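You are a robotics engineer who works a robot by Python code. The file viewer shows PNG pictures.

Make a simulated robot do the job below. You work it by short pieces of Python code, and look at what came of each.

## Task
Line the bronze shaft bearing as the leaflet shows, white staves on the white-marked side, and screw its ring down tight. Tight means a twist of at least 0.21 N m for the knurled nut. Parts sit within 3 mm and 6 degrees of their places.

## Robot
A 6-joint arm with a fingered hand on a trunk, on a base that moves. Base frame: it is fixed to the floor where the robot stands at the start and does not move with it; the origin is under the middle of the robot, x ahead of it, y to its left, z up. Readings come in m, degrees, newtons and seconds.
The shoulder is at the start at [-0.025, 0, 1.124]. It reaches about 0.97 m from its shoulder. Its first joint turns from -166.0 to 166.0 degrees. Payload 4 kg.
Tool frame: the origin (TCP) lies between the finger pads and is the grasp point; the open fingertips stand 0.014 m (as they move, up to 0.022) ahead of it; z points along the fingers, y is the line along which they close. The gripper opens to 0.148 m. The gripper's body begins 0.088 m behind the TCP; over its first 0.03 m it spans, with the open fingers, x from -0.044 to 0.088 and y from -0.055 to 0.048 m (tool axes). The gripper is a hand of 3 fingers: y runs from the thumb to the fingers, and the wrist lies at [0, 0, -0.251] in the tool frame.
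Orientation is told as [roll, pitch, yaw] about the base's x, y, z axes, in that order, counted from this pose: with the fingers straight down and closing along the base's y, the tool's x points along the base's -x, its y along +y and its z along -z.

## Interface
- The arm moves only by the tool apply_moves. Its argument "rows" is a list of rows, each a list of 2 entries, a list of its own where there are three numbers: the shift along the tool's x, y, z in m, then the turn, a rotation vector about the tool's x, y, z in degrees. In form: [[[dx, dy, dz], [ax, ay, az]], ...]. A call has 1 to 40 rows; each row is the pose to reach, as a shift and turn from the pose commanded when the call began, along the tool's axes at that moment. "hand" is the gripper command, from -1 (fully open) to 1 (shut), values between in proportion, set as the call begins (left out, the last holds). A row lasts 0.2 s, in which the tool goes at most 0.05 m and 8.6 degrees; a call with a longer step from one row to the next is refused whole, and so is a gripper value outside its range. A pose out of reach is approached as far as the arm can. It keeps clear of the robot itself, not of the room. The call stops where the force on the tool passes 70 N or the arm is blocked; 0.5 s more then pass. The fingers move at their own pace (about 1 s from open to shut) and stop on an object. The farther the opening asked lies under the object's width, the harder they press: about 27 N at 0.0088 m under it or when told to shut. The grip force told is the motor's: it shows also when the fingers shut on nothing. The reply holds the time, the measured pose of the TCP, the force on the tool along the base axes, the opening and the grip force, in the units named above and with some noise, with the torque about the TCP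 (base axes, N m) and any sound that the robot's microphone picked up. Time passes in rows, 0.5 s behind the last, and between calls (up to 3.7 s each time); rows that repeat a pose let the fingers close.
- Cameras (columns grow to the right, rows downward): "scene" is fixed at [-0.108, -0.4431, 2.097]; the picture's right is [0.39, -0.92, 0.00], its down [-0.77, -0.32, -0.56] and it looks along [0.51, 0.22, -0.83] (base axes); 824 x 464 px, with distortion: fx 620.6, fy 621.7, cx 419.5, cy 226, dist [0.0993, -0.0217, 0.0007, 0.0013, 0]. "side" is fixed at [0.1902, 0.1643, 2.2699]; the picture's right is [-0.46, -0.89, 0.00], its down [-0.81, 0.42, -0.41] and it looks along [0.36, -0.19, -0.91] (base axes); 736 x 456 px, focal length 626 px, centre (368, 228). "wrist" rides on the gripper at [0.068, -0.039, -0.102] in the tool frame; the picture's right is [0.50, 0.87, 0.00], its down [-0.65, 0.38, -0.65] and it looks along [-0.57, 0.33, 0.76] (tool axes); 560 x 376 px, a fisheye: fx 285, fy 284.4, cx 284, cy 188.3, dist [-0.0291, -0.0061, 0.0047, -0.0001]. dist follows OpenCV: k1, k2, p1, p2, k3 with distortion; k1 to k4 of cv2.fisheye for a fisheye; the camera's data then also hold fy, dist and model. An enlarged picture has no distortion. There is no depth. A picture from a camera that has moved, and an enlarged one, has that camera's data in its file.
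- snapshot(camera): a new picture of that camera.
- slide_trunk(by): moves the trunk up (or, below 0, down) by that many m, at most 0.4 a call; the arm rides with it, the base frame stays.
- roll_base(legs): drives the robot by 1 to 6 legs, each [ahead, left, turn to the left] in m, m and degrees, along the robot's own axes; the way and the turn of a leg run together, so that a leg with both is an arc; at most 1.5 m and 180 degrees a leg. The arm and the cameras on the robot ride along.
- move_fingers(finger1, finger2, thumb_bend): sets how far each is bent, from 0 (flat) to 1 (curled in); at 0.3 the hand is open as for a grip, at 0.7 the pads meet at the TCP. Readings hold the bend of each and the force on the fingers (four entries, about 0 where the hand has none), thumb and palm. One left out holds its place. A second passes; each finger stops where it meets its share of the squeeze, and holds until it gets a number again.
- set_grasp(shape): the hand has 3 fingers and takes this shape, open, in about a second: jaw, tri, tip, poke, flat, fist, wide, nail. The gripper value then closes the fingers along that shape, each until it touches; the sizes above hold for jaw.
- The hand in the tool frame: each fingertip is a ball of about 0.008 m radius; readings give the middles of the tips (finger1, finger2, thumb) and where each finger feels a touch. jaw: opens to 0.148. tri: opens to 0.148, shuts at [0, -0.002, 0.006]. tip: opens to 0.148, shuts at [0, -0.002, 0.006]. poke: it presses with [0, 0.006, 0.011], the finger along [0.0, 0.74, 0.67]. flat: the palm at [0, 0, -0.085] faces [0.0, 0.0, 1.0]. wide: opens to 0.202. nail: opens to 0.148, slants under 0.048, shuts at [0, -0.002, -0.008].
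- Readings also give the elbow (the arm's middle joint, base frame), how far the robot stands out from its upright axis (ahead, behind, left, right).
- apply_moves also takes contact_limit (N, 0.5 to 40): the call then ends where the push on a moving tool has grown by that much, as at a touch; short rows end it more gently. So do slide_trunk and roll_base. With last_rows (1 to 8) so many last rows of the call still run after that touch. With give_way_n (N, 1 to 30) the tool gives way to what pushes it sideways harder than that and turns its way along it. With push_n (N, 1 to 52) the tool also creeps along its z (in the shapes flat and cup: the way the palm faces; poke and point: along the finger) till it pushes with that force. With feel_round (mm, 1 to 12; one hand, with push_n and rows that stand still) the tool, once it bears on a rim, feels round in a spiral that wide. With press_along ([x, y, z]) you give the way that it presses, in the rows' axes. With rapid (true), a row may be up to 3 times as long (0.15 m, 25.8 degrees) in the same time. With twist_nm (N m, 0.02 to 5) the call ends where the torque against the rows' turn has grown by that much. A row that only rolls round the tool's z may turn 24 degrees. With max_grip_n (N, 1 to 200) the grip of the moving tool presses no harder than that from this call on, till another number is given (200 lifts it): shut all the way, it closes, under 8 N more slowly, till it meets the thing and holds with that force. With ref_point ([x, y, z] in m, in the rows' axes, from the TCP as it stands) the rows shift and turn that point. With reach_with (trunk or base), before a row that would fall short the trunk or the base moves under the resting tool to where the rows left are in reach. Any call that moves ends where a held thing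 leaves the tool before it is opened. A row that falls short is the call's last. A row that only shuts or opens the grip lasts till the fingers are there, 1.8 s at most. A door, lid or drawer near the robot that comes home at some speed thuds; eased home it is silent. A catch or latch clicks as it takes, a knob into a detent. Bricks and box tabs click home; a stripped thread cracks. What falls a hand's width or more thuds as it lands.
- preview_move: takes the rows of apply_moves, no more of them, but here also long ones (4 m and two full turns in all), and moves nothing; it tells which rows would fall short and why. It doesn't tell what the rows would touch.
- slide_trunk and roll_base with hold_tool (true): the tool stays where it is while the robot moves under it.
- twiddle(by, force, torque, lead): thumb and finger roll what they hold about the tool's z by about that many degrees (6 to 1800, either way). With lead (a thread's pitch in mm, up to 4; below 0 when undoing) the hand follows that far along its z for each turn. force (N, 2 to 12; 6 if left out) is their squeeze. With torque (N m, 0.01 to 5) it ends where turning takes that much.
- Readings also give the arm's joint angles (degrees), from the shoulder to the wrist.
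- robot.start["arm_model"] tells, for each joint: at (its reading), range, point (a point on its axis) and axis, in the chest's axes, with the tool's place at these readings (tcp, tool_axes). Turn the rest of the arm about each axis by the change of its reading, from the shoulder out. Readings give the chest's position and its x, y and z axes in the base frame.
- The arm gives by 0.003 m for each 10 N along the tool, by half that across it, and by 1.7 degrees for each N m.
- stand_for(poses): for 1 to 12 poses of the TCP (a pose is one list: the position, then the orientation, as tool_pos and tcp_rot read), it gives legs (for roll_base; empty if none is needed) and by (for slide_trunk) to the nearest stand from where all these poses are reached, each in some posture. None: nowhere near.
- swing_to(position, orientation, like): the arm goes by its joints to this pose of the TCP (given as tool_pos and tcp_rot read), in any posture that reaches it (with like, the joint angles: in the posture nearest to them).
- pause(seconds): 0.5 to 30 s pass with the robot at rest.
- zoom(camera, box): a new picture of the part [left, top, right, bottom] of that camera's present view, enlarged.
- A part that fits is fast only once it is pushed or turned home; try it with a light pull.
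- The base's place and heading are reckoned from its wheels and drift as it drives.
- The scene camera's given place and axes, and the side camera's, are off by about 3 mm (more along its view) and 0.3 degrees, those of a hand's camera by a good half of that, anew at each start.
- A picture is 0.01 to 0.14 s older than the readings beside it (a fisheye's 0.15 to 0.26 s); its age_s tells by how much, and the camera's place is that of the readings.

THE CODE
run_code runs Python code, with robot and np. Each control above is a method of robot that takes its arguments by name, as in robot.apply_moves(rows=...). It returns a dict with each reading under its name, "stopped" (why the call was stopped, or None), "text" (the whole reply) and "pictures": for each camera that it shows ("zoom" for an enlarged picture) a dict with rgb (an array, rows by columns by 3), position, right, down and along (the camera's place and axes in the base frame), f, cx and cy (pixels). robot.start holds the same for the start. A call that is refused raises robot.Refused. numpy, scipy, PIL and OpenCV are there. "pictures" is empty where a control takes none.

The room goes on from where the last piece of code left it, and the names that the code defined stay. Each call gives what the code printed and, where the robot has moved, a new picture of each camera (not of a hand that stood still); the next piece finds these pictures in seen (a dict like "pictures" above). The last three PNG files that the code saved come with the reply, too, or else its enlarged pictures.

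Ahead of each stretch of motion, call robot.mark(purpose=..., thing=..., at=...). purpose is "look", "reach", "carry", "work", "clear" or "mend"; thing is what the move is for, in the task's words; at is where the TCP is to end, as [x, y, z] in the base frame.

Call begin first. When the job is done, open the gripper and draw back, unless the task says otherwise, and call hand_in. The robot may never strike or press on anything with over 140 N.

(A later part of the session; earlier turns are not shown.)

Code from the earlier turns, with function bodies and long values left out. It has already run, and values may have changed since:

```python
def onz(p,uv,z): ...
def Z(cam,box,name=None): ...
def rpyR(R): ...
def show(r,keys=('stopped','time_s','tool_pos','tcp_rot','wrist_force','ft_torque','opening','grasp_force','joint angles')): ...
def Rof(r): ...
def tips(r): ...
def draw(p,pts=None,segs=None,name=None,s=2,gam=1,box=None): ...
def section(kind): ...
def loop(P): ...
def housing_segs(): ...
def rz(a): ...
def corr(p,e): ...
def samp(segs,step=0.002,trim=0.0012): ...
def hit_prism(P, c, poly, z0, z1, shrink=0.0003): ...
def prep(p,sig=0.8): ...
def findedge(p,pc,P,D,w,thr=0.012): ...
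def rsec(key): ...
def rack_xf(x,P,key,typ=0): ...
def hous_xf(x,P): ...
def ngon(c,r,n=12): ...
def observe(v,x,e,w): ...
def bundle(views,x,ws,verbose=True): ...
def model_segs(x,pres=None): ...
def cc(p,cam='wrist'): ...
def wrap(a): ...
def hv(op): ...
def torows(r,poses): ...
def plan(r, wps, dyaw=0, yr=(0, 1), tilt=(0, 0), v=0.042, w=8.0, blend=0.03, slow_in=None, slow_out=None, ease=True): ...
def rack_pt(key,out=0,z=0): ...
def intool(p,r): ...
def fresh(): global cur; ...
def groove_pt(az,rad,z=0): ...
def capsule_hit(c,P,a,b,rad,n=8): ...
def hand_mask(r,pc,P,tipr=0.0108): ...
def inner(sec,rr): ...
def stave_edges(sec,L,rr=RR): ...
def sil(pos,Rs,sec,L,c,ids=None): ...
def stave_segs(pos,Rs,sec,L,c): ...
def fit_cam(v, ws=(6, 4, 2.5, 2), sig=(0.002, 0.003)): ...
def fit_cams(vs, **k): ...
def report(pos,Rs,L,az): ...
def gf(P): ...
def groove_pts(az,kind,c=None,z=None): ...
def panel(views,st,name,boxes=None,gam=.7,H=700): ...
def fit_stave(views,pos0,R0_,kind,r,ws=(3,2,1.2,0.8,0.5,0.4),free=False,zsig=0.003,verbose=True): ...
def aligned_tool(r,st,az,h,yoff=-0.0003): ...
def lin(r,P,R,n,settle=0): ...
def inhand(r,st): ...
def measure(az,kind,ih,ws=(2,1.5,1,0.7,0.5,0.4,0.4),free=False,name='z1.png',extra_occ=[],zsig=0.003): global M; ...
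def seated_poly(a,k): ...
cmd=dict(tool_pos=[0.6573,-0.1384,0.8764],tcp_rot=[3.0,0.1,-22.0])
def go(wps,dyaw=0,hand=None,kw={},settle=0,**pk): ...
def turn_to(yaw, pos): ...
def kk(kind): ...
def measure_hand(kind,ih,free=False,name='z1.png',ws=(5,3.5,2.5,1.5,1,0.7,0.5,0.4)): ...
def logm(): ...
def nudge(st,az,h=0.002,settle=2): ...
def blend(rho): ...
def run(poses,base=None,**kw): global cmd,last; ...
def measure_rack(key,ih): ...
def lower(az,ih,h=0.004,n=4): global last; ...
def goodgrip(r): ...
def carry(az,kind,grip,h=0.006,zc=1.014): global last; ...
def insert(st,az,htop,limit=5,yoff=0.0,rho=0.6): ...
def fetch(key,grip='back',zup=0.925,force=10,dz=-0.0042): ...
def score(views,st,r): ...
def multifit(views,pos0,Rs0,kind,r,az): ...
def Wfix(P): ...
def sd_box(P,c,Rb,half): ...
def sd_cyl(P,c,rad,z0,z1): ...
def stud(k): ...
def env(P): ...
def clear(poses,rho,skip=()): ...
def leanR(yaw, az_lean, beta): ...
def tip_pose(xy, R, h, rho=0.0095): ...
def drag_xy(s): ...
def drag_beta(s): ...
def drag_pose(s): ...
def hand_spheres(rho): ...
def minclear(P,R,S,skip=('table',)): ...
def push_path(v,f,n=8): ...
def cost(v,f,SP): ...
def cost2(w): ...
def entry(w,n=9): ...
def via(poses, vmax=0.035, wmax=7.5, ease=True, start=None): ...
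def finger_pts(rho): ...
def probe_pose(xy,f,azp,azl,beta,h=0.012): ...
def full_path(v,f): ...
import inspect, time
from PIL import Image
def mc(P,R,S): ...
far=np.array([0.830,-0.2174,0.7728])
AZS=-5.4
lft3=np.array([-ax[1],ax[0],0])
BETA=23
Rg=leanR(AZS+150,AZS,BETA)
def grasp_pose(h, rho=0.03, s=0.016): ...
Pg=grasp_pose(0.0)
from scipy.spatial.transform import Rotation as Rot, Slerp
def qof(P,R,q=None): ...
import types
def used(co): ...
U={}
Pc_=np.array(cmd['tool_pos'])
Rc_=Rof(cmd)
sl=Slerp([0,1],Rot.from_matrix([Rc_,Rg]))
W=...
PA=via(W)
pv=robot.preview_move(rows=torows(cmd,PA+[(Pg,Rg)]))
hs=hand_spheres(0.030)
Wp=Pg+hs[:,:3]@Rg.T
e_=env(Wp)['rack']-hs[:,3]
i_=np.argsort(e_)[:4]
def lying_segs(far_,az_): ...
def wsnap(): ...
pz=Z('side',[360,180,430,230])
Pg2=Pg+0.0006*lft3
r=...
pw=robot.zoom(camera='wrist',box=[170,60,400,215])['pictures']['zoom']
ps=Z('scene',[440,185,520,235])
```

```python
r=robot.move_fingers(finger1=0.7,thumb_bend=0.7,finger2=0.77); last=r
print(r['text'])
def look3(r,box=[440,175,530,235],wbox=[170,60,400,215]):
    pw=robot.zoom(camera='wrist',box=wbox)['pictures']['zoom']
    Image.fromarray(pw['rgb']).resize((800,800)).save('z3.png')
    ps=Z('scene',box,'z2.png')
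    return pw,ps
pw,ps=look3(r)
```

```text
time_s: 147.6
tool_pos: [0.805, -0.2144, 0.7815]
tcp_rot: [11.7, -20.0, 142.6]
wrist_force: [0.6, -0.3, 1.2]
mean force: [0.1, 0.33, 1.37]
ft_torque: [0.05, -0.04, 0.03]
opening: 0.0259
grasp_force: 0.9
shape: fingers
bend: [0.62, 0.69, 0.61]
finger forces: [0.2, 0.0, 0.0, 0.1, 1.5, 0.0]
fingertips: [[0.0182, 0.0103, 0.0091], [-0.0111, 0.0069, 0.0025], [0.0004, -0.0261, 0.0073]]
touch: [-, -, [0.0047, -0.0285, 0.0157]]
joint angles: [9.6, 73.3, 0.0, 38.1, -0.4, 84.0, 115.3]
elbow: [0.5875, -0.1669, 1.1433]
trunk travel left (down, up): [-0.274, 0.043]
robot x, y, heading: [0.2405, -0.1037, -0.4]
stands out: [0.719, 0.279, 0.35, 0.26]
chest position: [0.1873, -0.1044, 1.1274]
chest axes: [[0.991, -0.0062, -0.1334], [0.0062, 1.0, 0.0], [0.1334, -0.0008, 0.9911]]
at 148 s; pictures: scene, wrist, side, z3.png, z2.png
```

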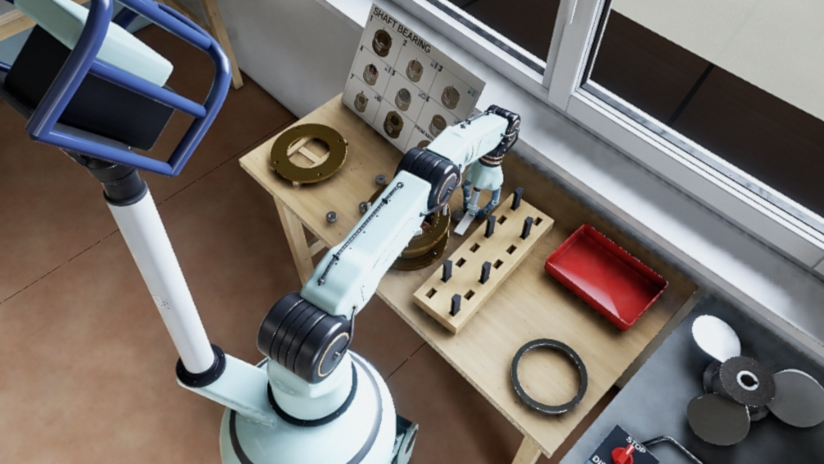

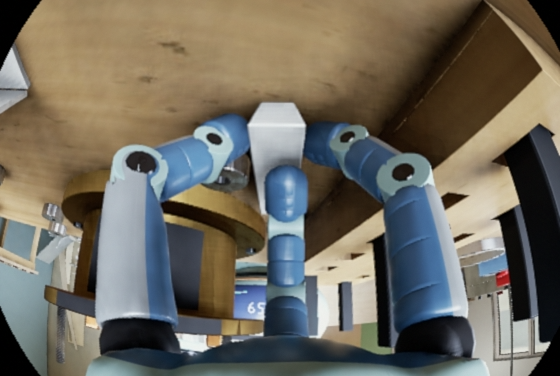

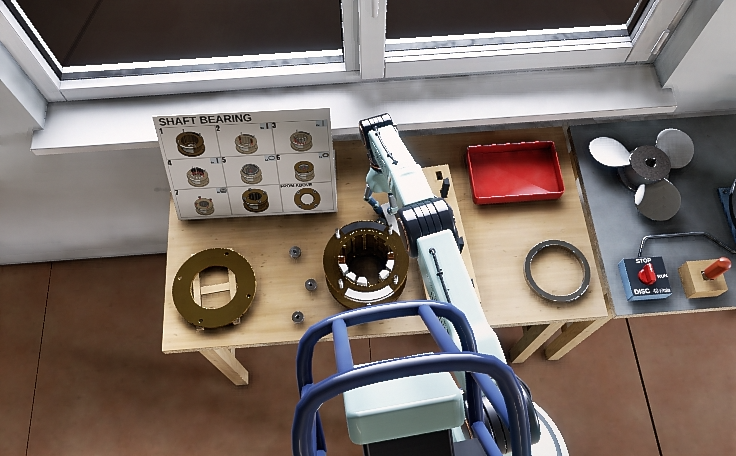

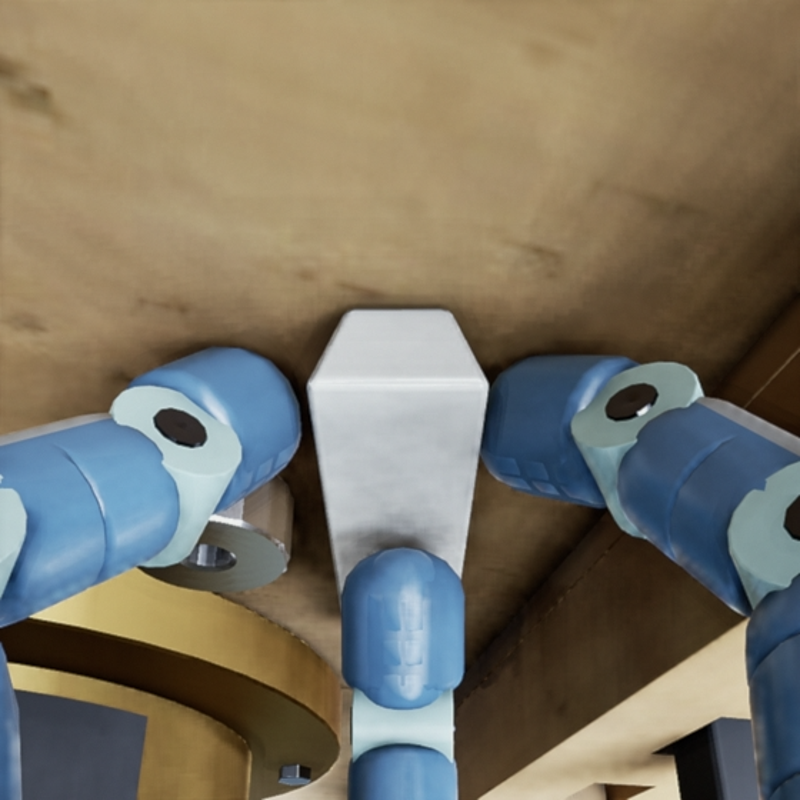

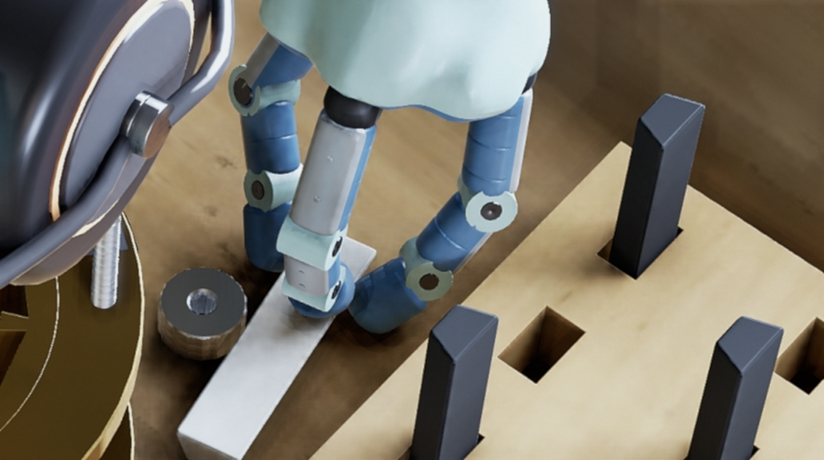

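```python
r=robot.pause(seconds=1.0); last=r
print(r['text'])
pw,ps=look3(r)
```

```text
time_s: 149.3
tool_pos: [0.8049, -0.2146, 0.7816]
tcp_rot: [11.7, -20.0, 142.6]
wrist_force: [-0.3, -1.1, 1.6]
mean force: [-0.06, -0.5, 1.39]
ft_torque: [0.02, -0.05, -0.01]
opening: 0.0219
grasp_force: 2.4
shape: fingers
bend: [0.65, 0.77, 0.61]
finger forces: [1.7, 0.1, 0.0, 0.1, 3.5, 0.0]
fingertips: [[0.0119, 0.007, 0.0087], [0.0029, -0.0019, -0.0039], [-0.0006, -0.0266, 0.0073]]
touch: [[0.0085, 0.0021, 0.0063], -, [0.0029, -0.0253, 0.0111]]
joint angles: [9.6, 73.3, 0.0, 38.1, -0.4, 84.0, 115.3]
elbow: [0.5875, -0.1669, 1.1433]
trunk travel left (down, up): [-0.274, 0.043]
robot x, y, heading: [0.2405, -0.1037, -0.4]
stands out: [0.718, 0.279, 0.35, 0.26]
chest position: [0.1872, -0.1044, 1.1274]
chest axes: [[0.9911, -0.0062, -0.1333], [0.0062, 1.0, 0.0], [0.1333, -0.0009, 0.9911]]
at 149 s; pictures: scene, wrist, side, z3.png, z2.png
```

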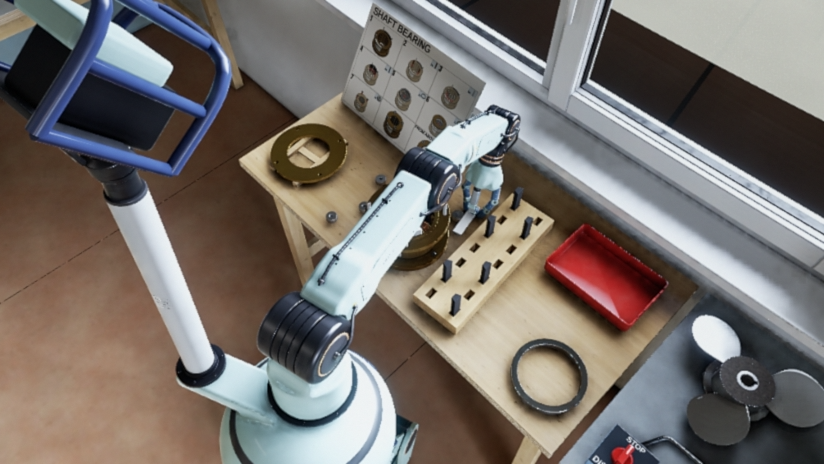

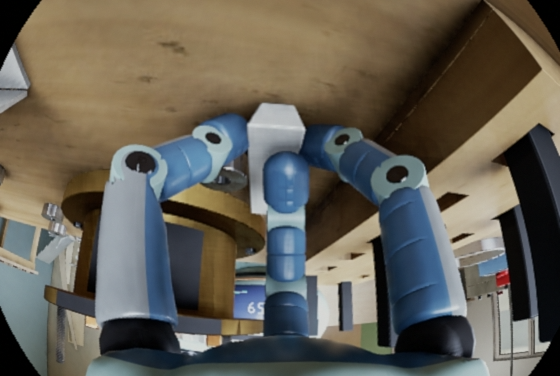

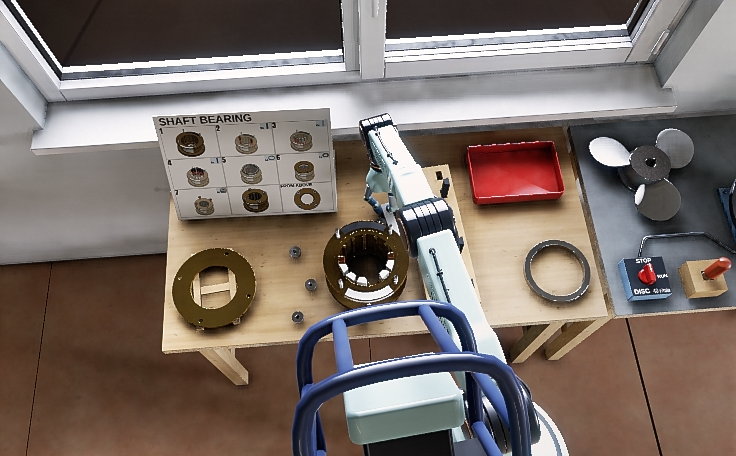

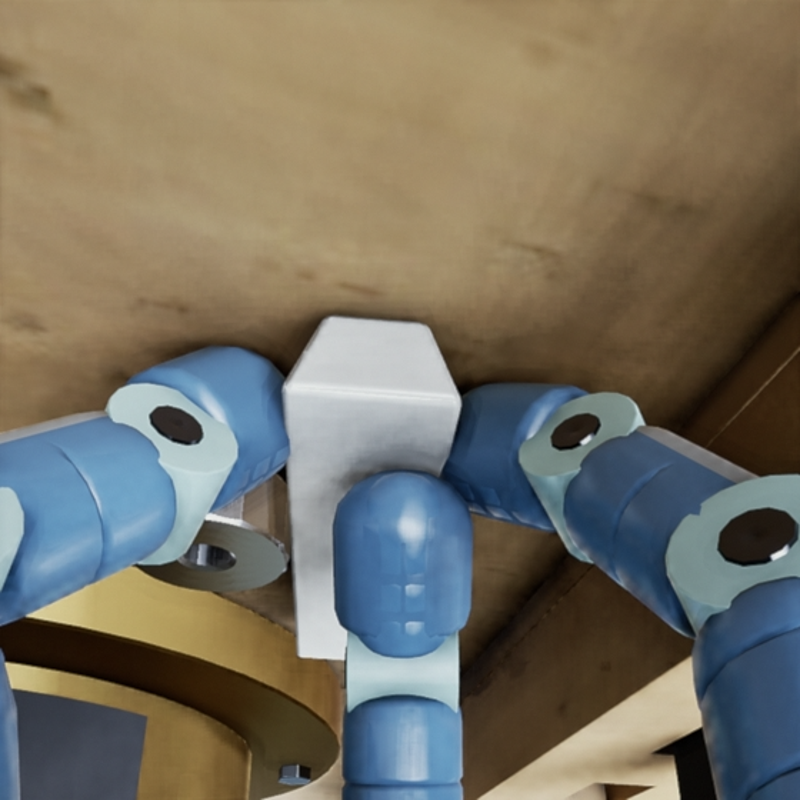

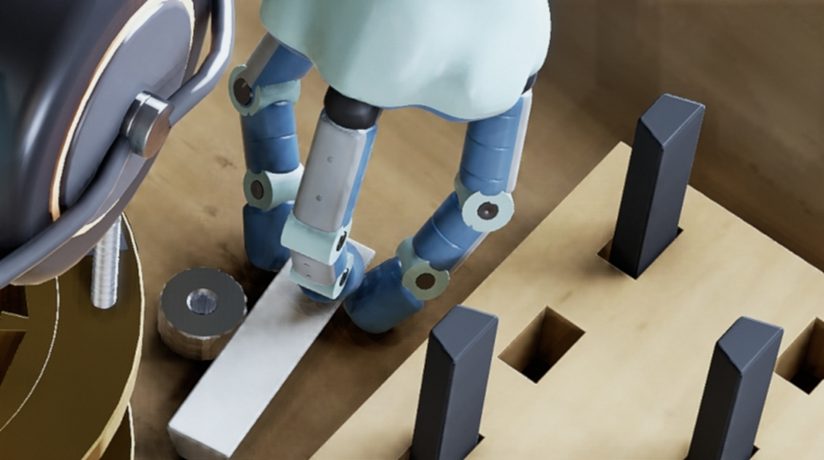

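```python
Ph=np.array(cmd['tool_pos'])+np.array([0,0,0.0012]); print(cmd)
r=run([(Ph,Rg)]*3,base=cmd,hand=hv(0.046))
print(r['text'])
pw,ps=look3(r)
pz=Z('side',[365,190,425,240],'z1.png')
```

```text
{'tool_pos': array([ 0.8058, -0.2145,  0.7812]), 'tcp_rot': array([ 11.9552, -19.7967, 142.5181])}
off cmd [ 1.43 -2.48  1.8   0.14  0.05 -0.03]
time_s: 150.4
tool_pos: [0.8072, -0.217, 0.7842]
tcp_rot: [11.9, -19.9, 142.5]
wrist_force: [0.7, 0.2, -0.3]
mean force: [0.05, -0.25, -0.16]
ft_torque: [0.03, -0.01, 0.02]
opening: 0.0451
grasp_force: 0.1
shape: jaw
bend: [0.57, 0.6, 0.57]
finger forces: [0.2, 0.0, 0.1, 0.0, 0.0, 0.1]
fingertips: [[0.0266, 0.0164, 0.0061], [-0.0238, 0.0141, 0.0045], [0.0001, -0.033, 0.007]]
joint angles: [9.6, 73.1, 0.0, 38.1, -0.4, 84.1, 115.3]
elbow: [0.5884, -0.1694, 1.1487]
joints allow a turn about the tool's z of: [50.0, -280.0]
trunk travel left (down, up): [-0.274, 0.043]
robot x, y, heading: [0.2405, -0.1037, -0.4]
stands out: [0.719, 0.279, 0.35, 0.26]
chest position: [0.1874, -0.1044, 1.1274]
chest axes: [[0.991, -0.0062, -0.1335], [0.0062, 1.0, 0.0], [0.1335, -0.0008, 0.9911]]
at 150 s; pictures: scene, wrist, side, z3.png, z2.png, z1.png
```

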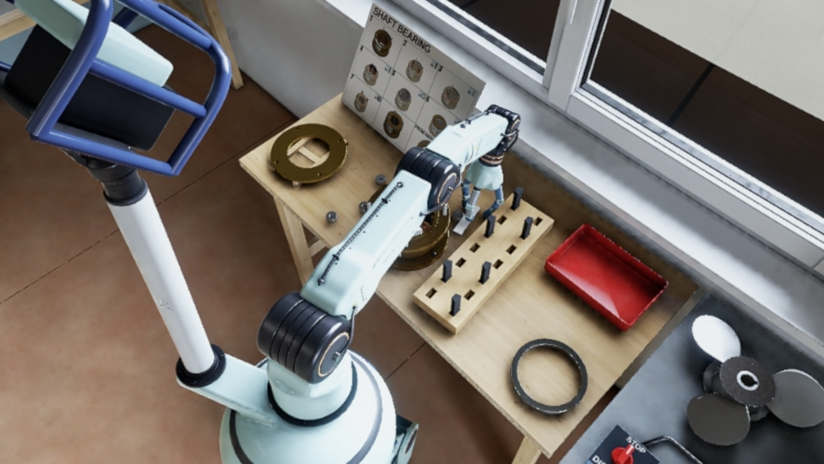

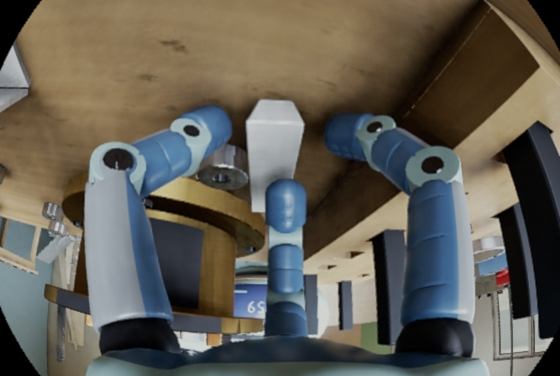

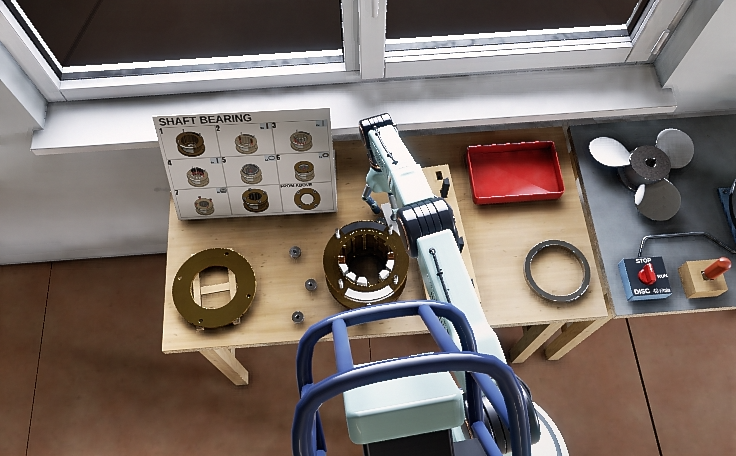

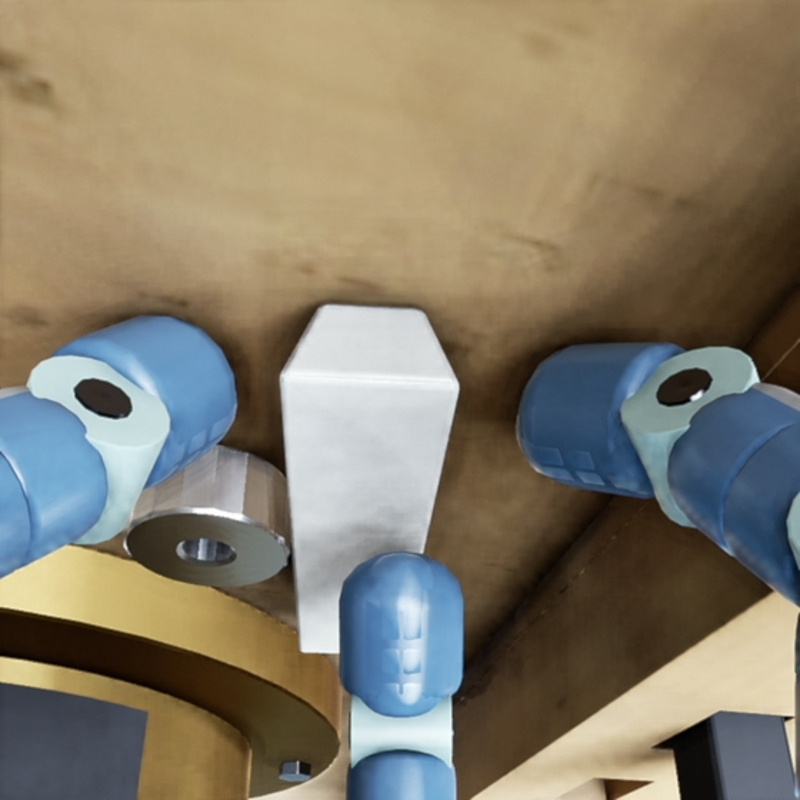

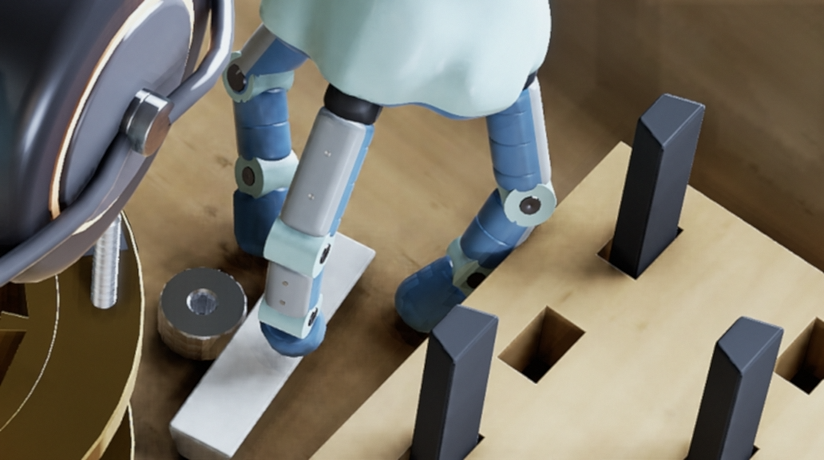

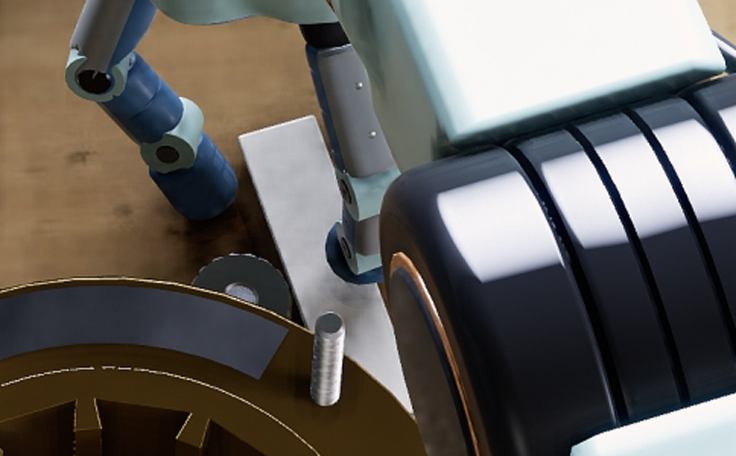

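```python
c1=cc(pz,'side');c2=cc(ps,'scene');c3=cc(pw,'wrist')
A=onz(c1,(238,135),0.7725);B=onz(c1,(315,116),0.7725);B2=onz(c2,(375,251),0.7725);D2=onz(c2,(171,423),0.7725);C2=onz(c2,(231,457),0.7725)
print(A,B,B2,D2,C2)
fe=(A+B)/2; ne=(D2+C2)/2; print(fe,ne,np.degrees(np.arctan2(*(fe-ne)[[1,0]])))
k_=pw['rgb'].shape[1]/800
Aw=onz(c3,(280*k_,374*k_),0.7728);Bw=onz(c3,(459*k_,380*k_),0.7728);Dw=onz(c3,(299*k_,652*k_),0.7728)
print(Aw,Bw,Dw,(Aw+Bw)/2,np.degrees(np.arctan2(*(Aw-Dw)[[1,0]])))
print('nut',onz(c2,(202,300),0.773))
```

```text
[ 0.8322 -0.2024  0.7725] [ 0.8274 -0.2253  0.7725] [ 0.8279 -0.2249  0.7725] [ 0.7351 -0.186   0.7725] [ 0.7302 -0.2091  0.7725]
[ 0.8298 -0.2138  0.7725] [ 0.7327 -0.1975  0.7725] -9.512002365923388
[ 0.8325 -0.2024  0.7728] [ 0.8292 -0.2257  0.7728] [ 0.7341 -0.1855  0.7728] [ 0.8308 -0.2141  0.7728] -9.746557519349025
nut [ 0.7855 -0.1779  0.773 ]
at 150 s; pictures: none, as the robot has not moved
```

```python
far=np.array([0.8303,-0.2138,0.7728]); AZS=-9.0
ax=np.array([np.cos(np.radians(AZS)),np.sin(np.radians(AZS)),0]); lft3=np.array([-ax[1],ax[0],0])
Rg=leanR(AZS+150,AZS,BETA)
Pg=grasp_pose(0.001,rho=0.0255,s=0.0175); print(Pg,cmd, clear([(Pg,Rg)],0.0255))
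r=run([(Pg+np.array([0,0,0.002]),Rg),(Pg+np.array([0,0,0.0015]),Rg)]+[(Pg+np.array([0,0,z_]),Rg) for z_ in (0.001,0.0005,0,-0.0005,-0.001,-0.0015,-0.002)],base=cmd,hand=hv(0.035),contact_limit=1.5)
print(r['text']); print(cmd)
pw,ps=look3(r)
```

```text
[ 0.8049 -0.2098  0.78  ] {'tool_pos': array([ 0.806 , -0.2149,  0.7827]), 'tcp_rot': array([ 11.9701, -19.7966, 142.5031])} {'rack': (5.7, 0, 'link'), 'racked': (28.8, 0, 'link'), 'nut': (7.9, 0, 'tip'), 'table': (0.8, 0, 'tip')}
STOPPED stopped in row 8: the force on the tool changed by as much as was asked; the commanded pose now lies on the row's line, as far along as the tool got
off cmd [ 0.72  0.67 -0.    0.14  0.04  0.07]
time_s: 152.5
tool_pos: [0.8056, -0.2091, 0.7812]
tcp_rot: [11.9, -19.9, 139.0]
wrist_force: [-1.3, -0.9, 0.7]
ft_torque: [-0.01, 0.0, 0.01]
opening: 0.0348
grasp_force: 0.0
shape: jaw
bend: [0.61, 0.6, 0.61]
finger forces: [0.0, 0.1, 0.0, 0.0, 0.4, 0.1]
fingertips: [[0.0223, 0.0118, 0.0057], [-0.0219, 0.0133, 0.0054], [0.0001, -0.0251, 0.0068]]
touch: [-, -, [0.0057, -0.0264, 0.0153]]
joint angles: [9.7, 72.9, 0.0, 39.2, 1.0, 83.4, 118.4]
elbow: [0.5867, -0.1675, 1.1475]
joints allow a turn about the tool's z of: [50.0, -290.0]
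trunk travel left (down, up): [-0.274, 0.043]
robot x, y, heading: [0.2405, -0.1038, -0.4]
stands out: [0.717, 0.279, 0.35, 0.26]
chest position: [0.1873, -0.1044, 1.1274]
chest axes: [[0.991, -0.0062, -0.1334], [0.0062, 1.0, 0.0], [0.1334, -0.0008, 0.9911]]
stopped in row 8: the force on the tool changed by as much as was asked; the commanded pose now lies on the row's line, as far along as the tool got
{'tool_pos': array([ 0.805 , -0.2097,  0.7812]), 'tcp_rot': array([ 11.9701, -19.7966, 138.9181])}
at 152 s; pictures: scene, wrist, side, z3.png, z2.png
```

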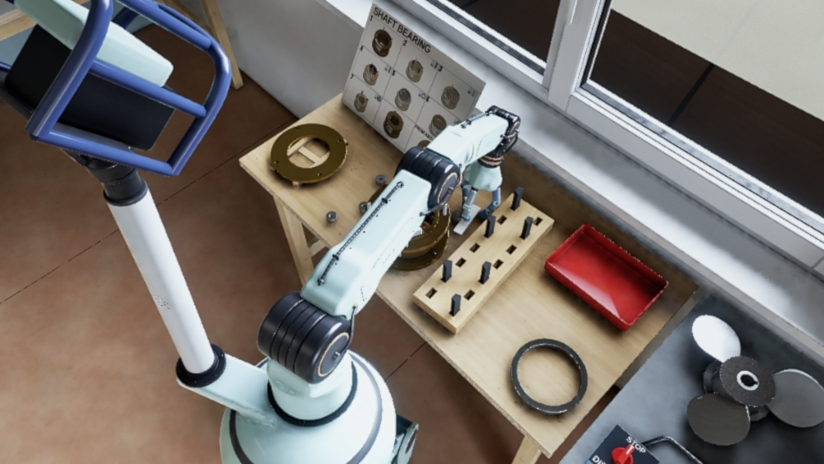

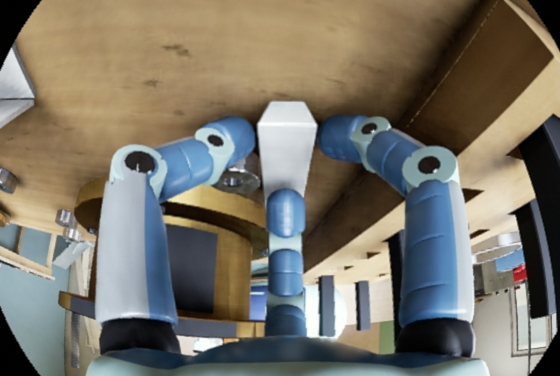

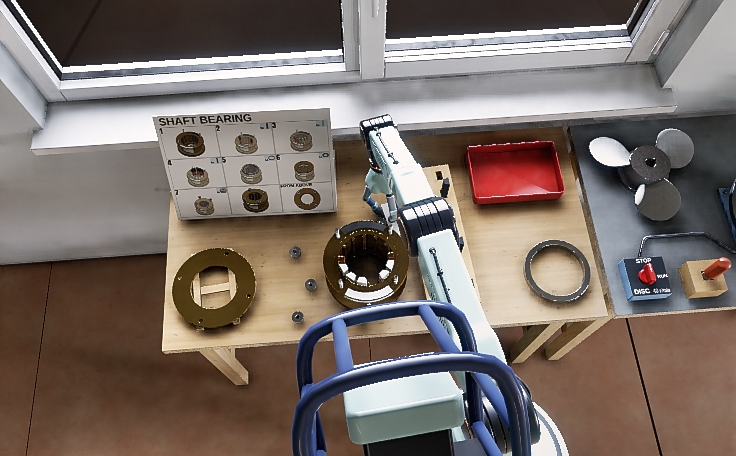

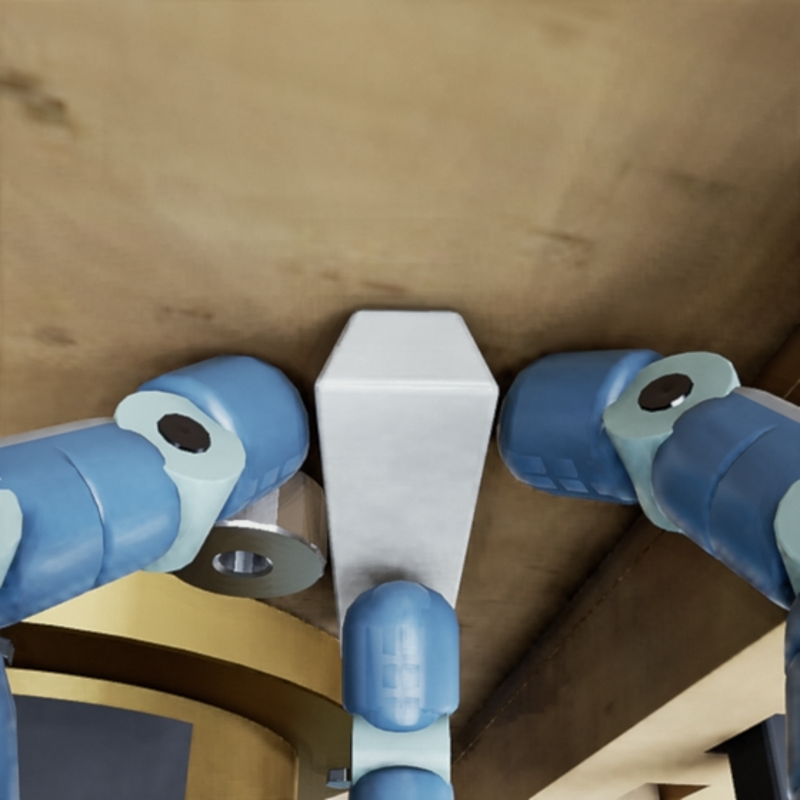

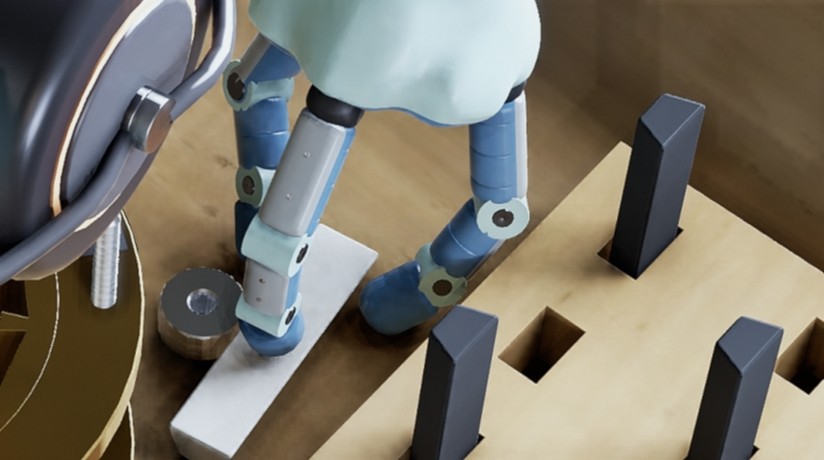

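```python
Ph=np.array(cmd['tool_pos'])+np.array([0,0,0.0004])
r=run([(Ph,Rg)]*3,base=cmd,hand=1,max_grip_n=10)
print(r['text'])
pw,ps=look3(r)
```

```text
off cmd [ 0.22 -0.53  2.2   0.2   0.12  0.07]
time_s: 153.8
tool_pos: [0.8052, -0.2102, 0.7838]
tcp_rot: [11.9, -20.0, 139.0]
wrist_force: [-1.7, 0.8, 6.1]
mean force: [-0.72, 0.45, 3.22]
ft_torque: [0.03, 0.17, -0.01]
opening: 0.0213
grasp_force: 0.0
shape: jaw
bend: [0.62, 0.65, 0.63]
finger forces: [0.8, 6.9, 0.0, 0.1, 0.8, 0.1]
fingertips: [[0.0191, 0.0124, 0.0068], [-0.0137, 0.0073, 0.0075], [0.0006, -0.0208, 0.0058]]
touch: [[0.0163, 0.0063, 0.0051], [-0.0132, 0.0077, 0.0171], [0.0031, -0.0154, 0.0064]]
joint angles: [9.7, 72.9, 0.0, 38.9, 1.0, 83.9, 118.5]
elbow: [0.5867, -0.1675, 1.1475]
joints allow a turn about the tool's z of: [50.0, -290.0]
trunk travel left (down, up): [-0.274, 0.043]
robot x, y, heading: [0.2404, -0.1037, -0.4]
stands out: [0.717, 0.279, 0.35, 0.26]
chest position: [0.1877, -0.1033, 1.1286]
chest axes: [[0.9911, -0.0062, -0.1329], [0.0062, 1.0, -0.0001], [0.1329, -0.0008, 0.9911]]
at 154 s; pictures: scene, wrist, side, z3.png, z2.png
```

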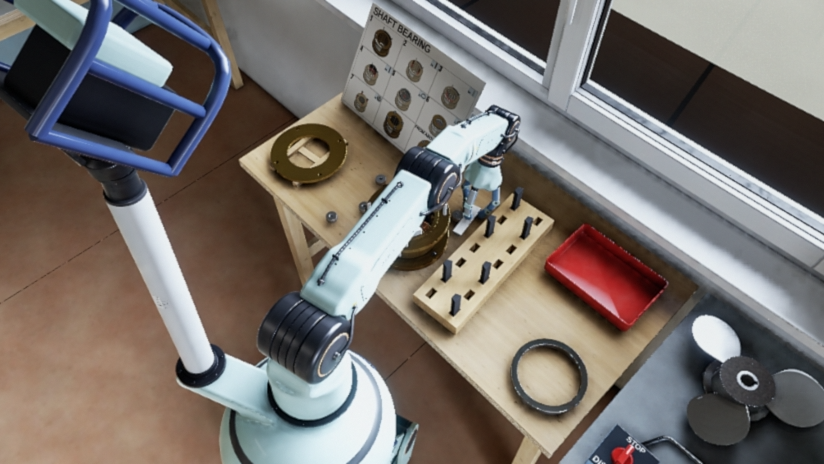

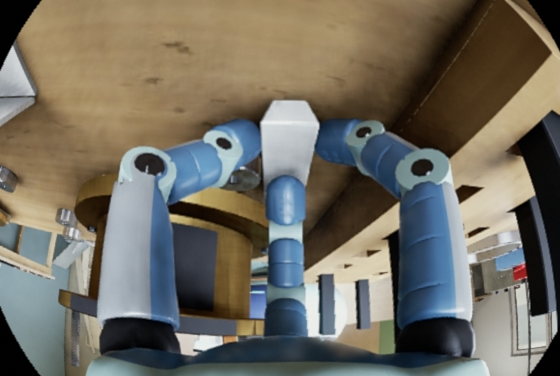

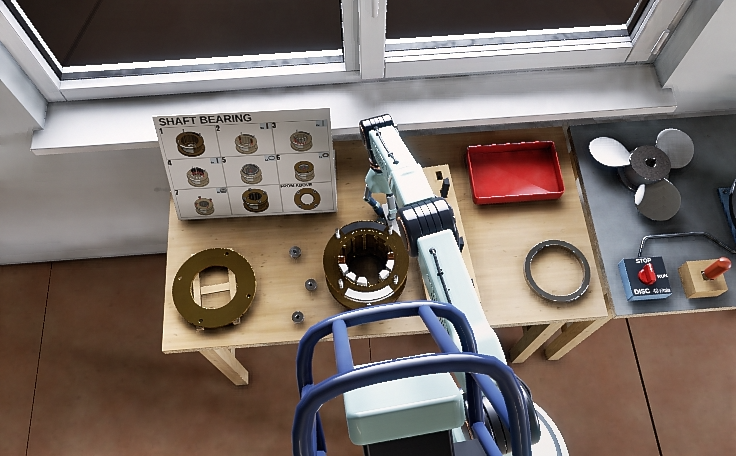

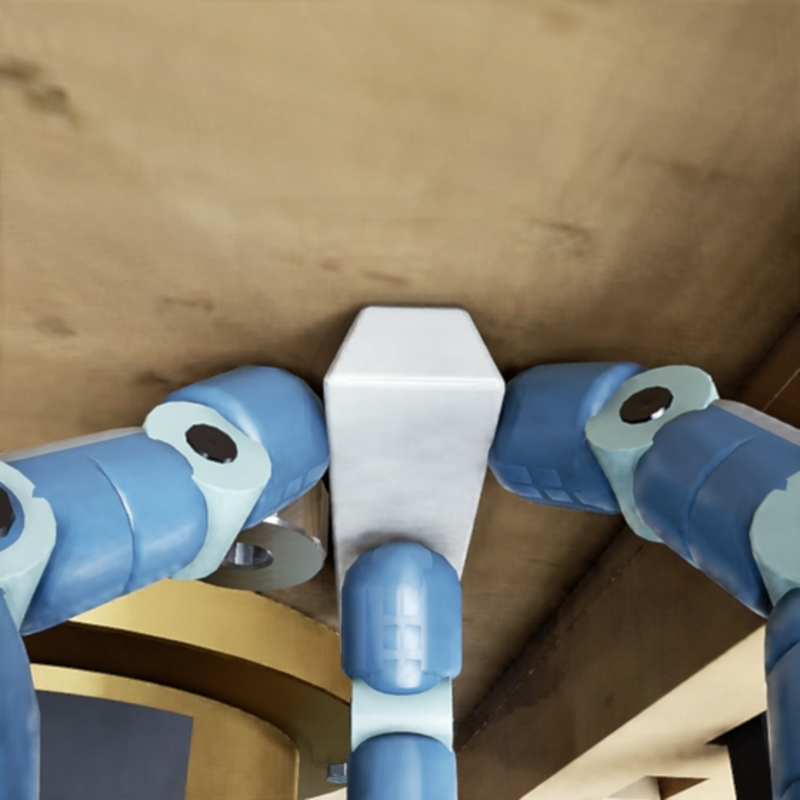

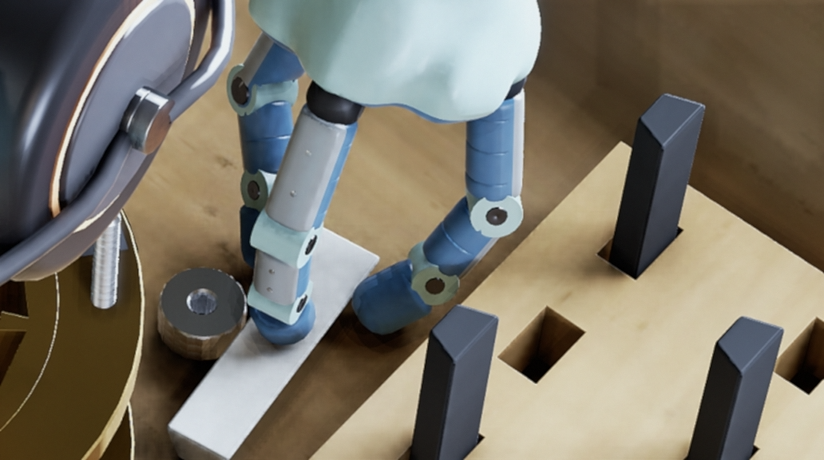

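```python
r=robot.pause(seconds=0.5); last=r
print(r['text']); print(tips(r))
pw,ps=look3(r)
```

```text
time_s: 154.3
tool_pos: [0.8056, -0.2111, 0.785]
tcp_rot: [12.0, -20.1, 138.9]
wrist_force: [-0.5, -0.3, 10.4]
mean force: [-1.87, 0.14, 8.07]
ft_torque: [0.04, 0.21, 0.0]
opening: 0.0193
grasp_force: 1.7
shape: jaw
bend: [0.62, 0.66, 0.63]
finger forces: [0.8, 10.3, 0.1, 0.0, 0.9, 0.0]
fingertips: [[0.02, 0.0124, 0.0073], [-0.0121, 0.0064, 0.0077], [-0.0002, -0.0226, 0.0064]]
touch: [[0.016, 0.005, 0.0069], [-0.0111, 0.0071, 0.0173], [0.0042, -0.0155, 0.0066]]
joint angles: [9.7, 72.9, 0.0, 38.6, 0.9, 84.2, 118.5]
elbow: [0.5867, -0.1675, 1.1475]
trunk travel left (down, up): [-0.274, 0.043]
robot x, y, heading: [0.2404, -0.1037, -0.4]
stands out: [0.718, 0.279, 0.35, 0.26]
chest position: [0.1874, -0.1033, 1.1286]
chest axes: [[0.9912, -0.0062, -0.1326], [0.0062, 1.0, -0.0001], [0.1326, -0.0007, 0.9912]]
[[ 0.8096 -0.2327  0.7738]
 [ 0.7903 -0.2082  0.7833]
 [ 0.8163 -0.1928  0.7748]]
at 154 s; pictures: scene, wrist, side, z3.png, z2.png
```

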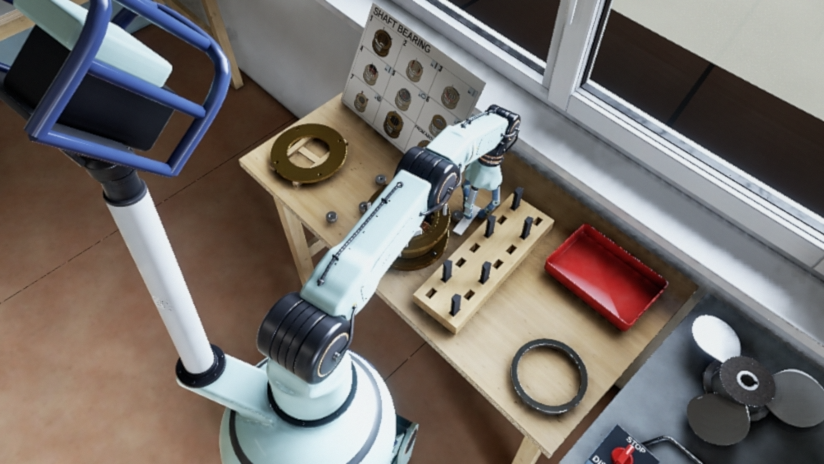

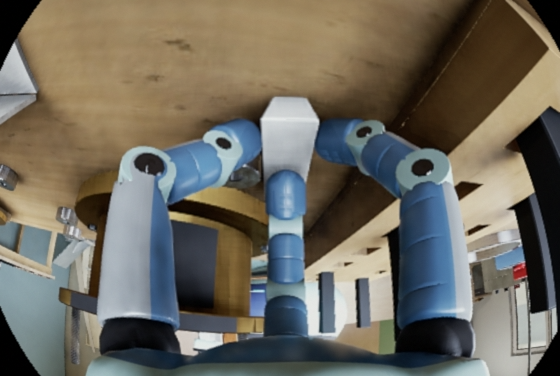

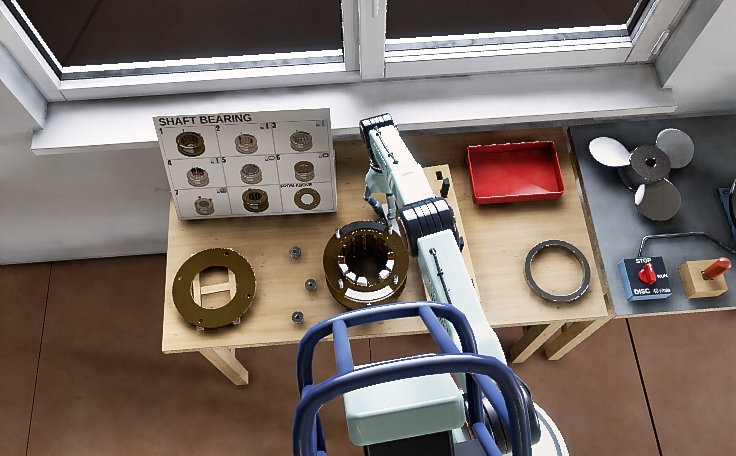

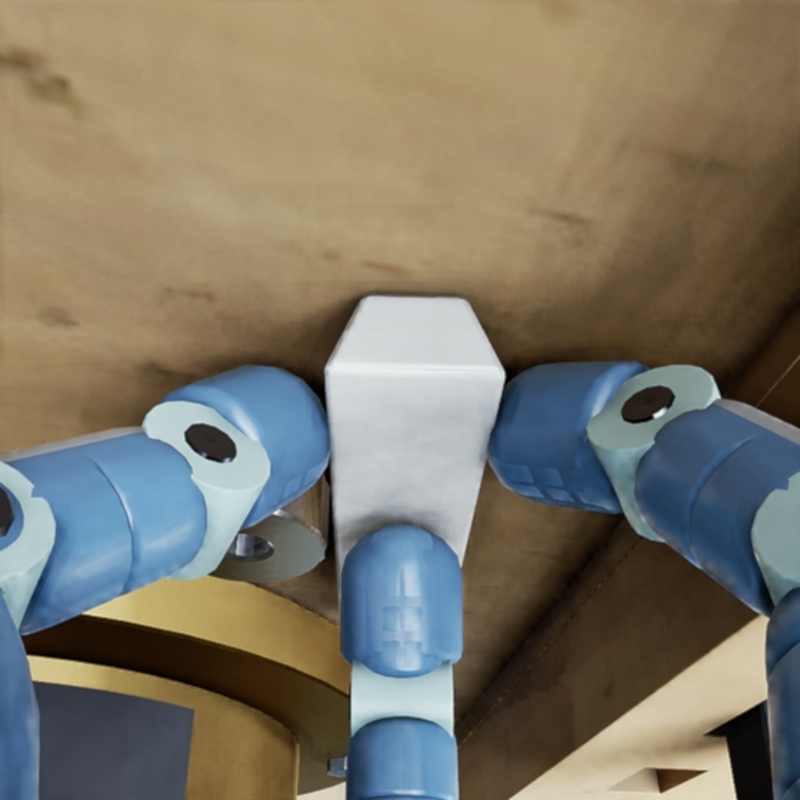

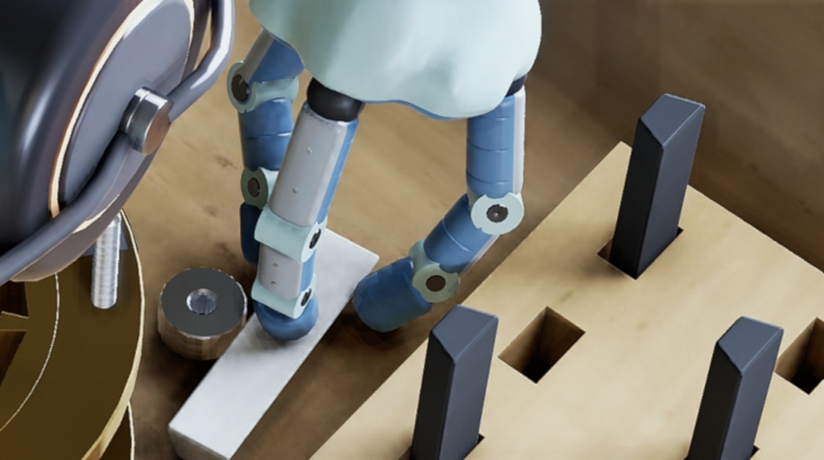

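```python
Ph=np.array(cmd['tool_pos']); Ph[2]=0.7831; Ph-=0.0005*lft3
r=run([(Ph,Rg)]*2,base=cmd,hand=hv(0.033))
print(r['fingertips'],r['finger forces'],r['tool_pos'])
r=robot.move_fingers(finger1=0.7,thumb_bend=0.7); last=r
print(r['text']); print(tips(r))
pw,ps=look3(r)
```

```text
off cmd [-0.74 -1.05 -1.5   0.2   0.12  0.07]
[[0.023, 0.0142, 0.0064], [-0.0228, 0.012, 0.0072], [-0.0004, -0.0256, 0.0056]] [0.0, 0.1, 0.1, 0.1, 0.0, 0.0] [0.8042, -0.2113, 0.7816]
time_s: 156.5
tool_pos: [0.8051, -0.211, 0.7827]
tcp_rot: [11.9, -19.7, 139.0]
wrist_force: [0.3, -1.1, 2.7]
mean force: [0.27, 0.01, 0.56]
ft_torque: [0.0, 0.05, 0.0]
opening: 0.0165
grasp_force: 3.3
shape: fingers
bend: [0.61, 0.61, 0.69]
finger forces: [3.5, 1.0, 0.0, 0.0, 2.0, 0.1]
fingertips: [[0.018, 0.0119, 0.0101], [-0.0221, 0.0134, 0.006], [0.0008, -0.0144, 0.01]]
touch: [[0.0176, 0.0063, 0.0134], [-0.0217, 0.0114, 0.0154], [0.0017, -0.0079, 0.0073]]
joint angles: [9.7, 72.7, 0.0, 39.2, 0.9, 83.6, 118.4]
elbow: [0.5888, -0.1673, 1.1488]
trunk travel left (down, up): [-0.274, 0.043]
robot x, y, heading: [0.2405, -0.1037, -0.4]
stands out: [0.717, 0.279, 0.35, 0.26]
chest position: [0.1881, -0.1033, 1.1287]
chest axes: [[0.991, -0.0062, -0.1334], [0.0063, 1.0, 0.0], [0.1334, -0.0008, 0.9911]]
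[[ 0.807  -0.2308  0.7696]
 [ 0.7792 -0.2075  0.7872]
 [ 0.8103 -0.1996  0.7704]]
at 156 s; pictures: scene, wrist, side, z3.png, z2.png
```

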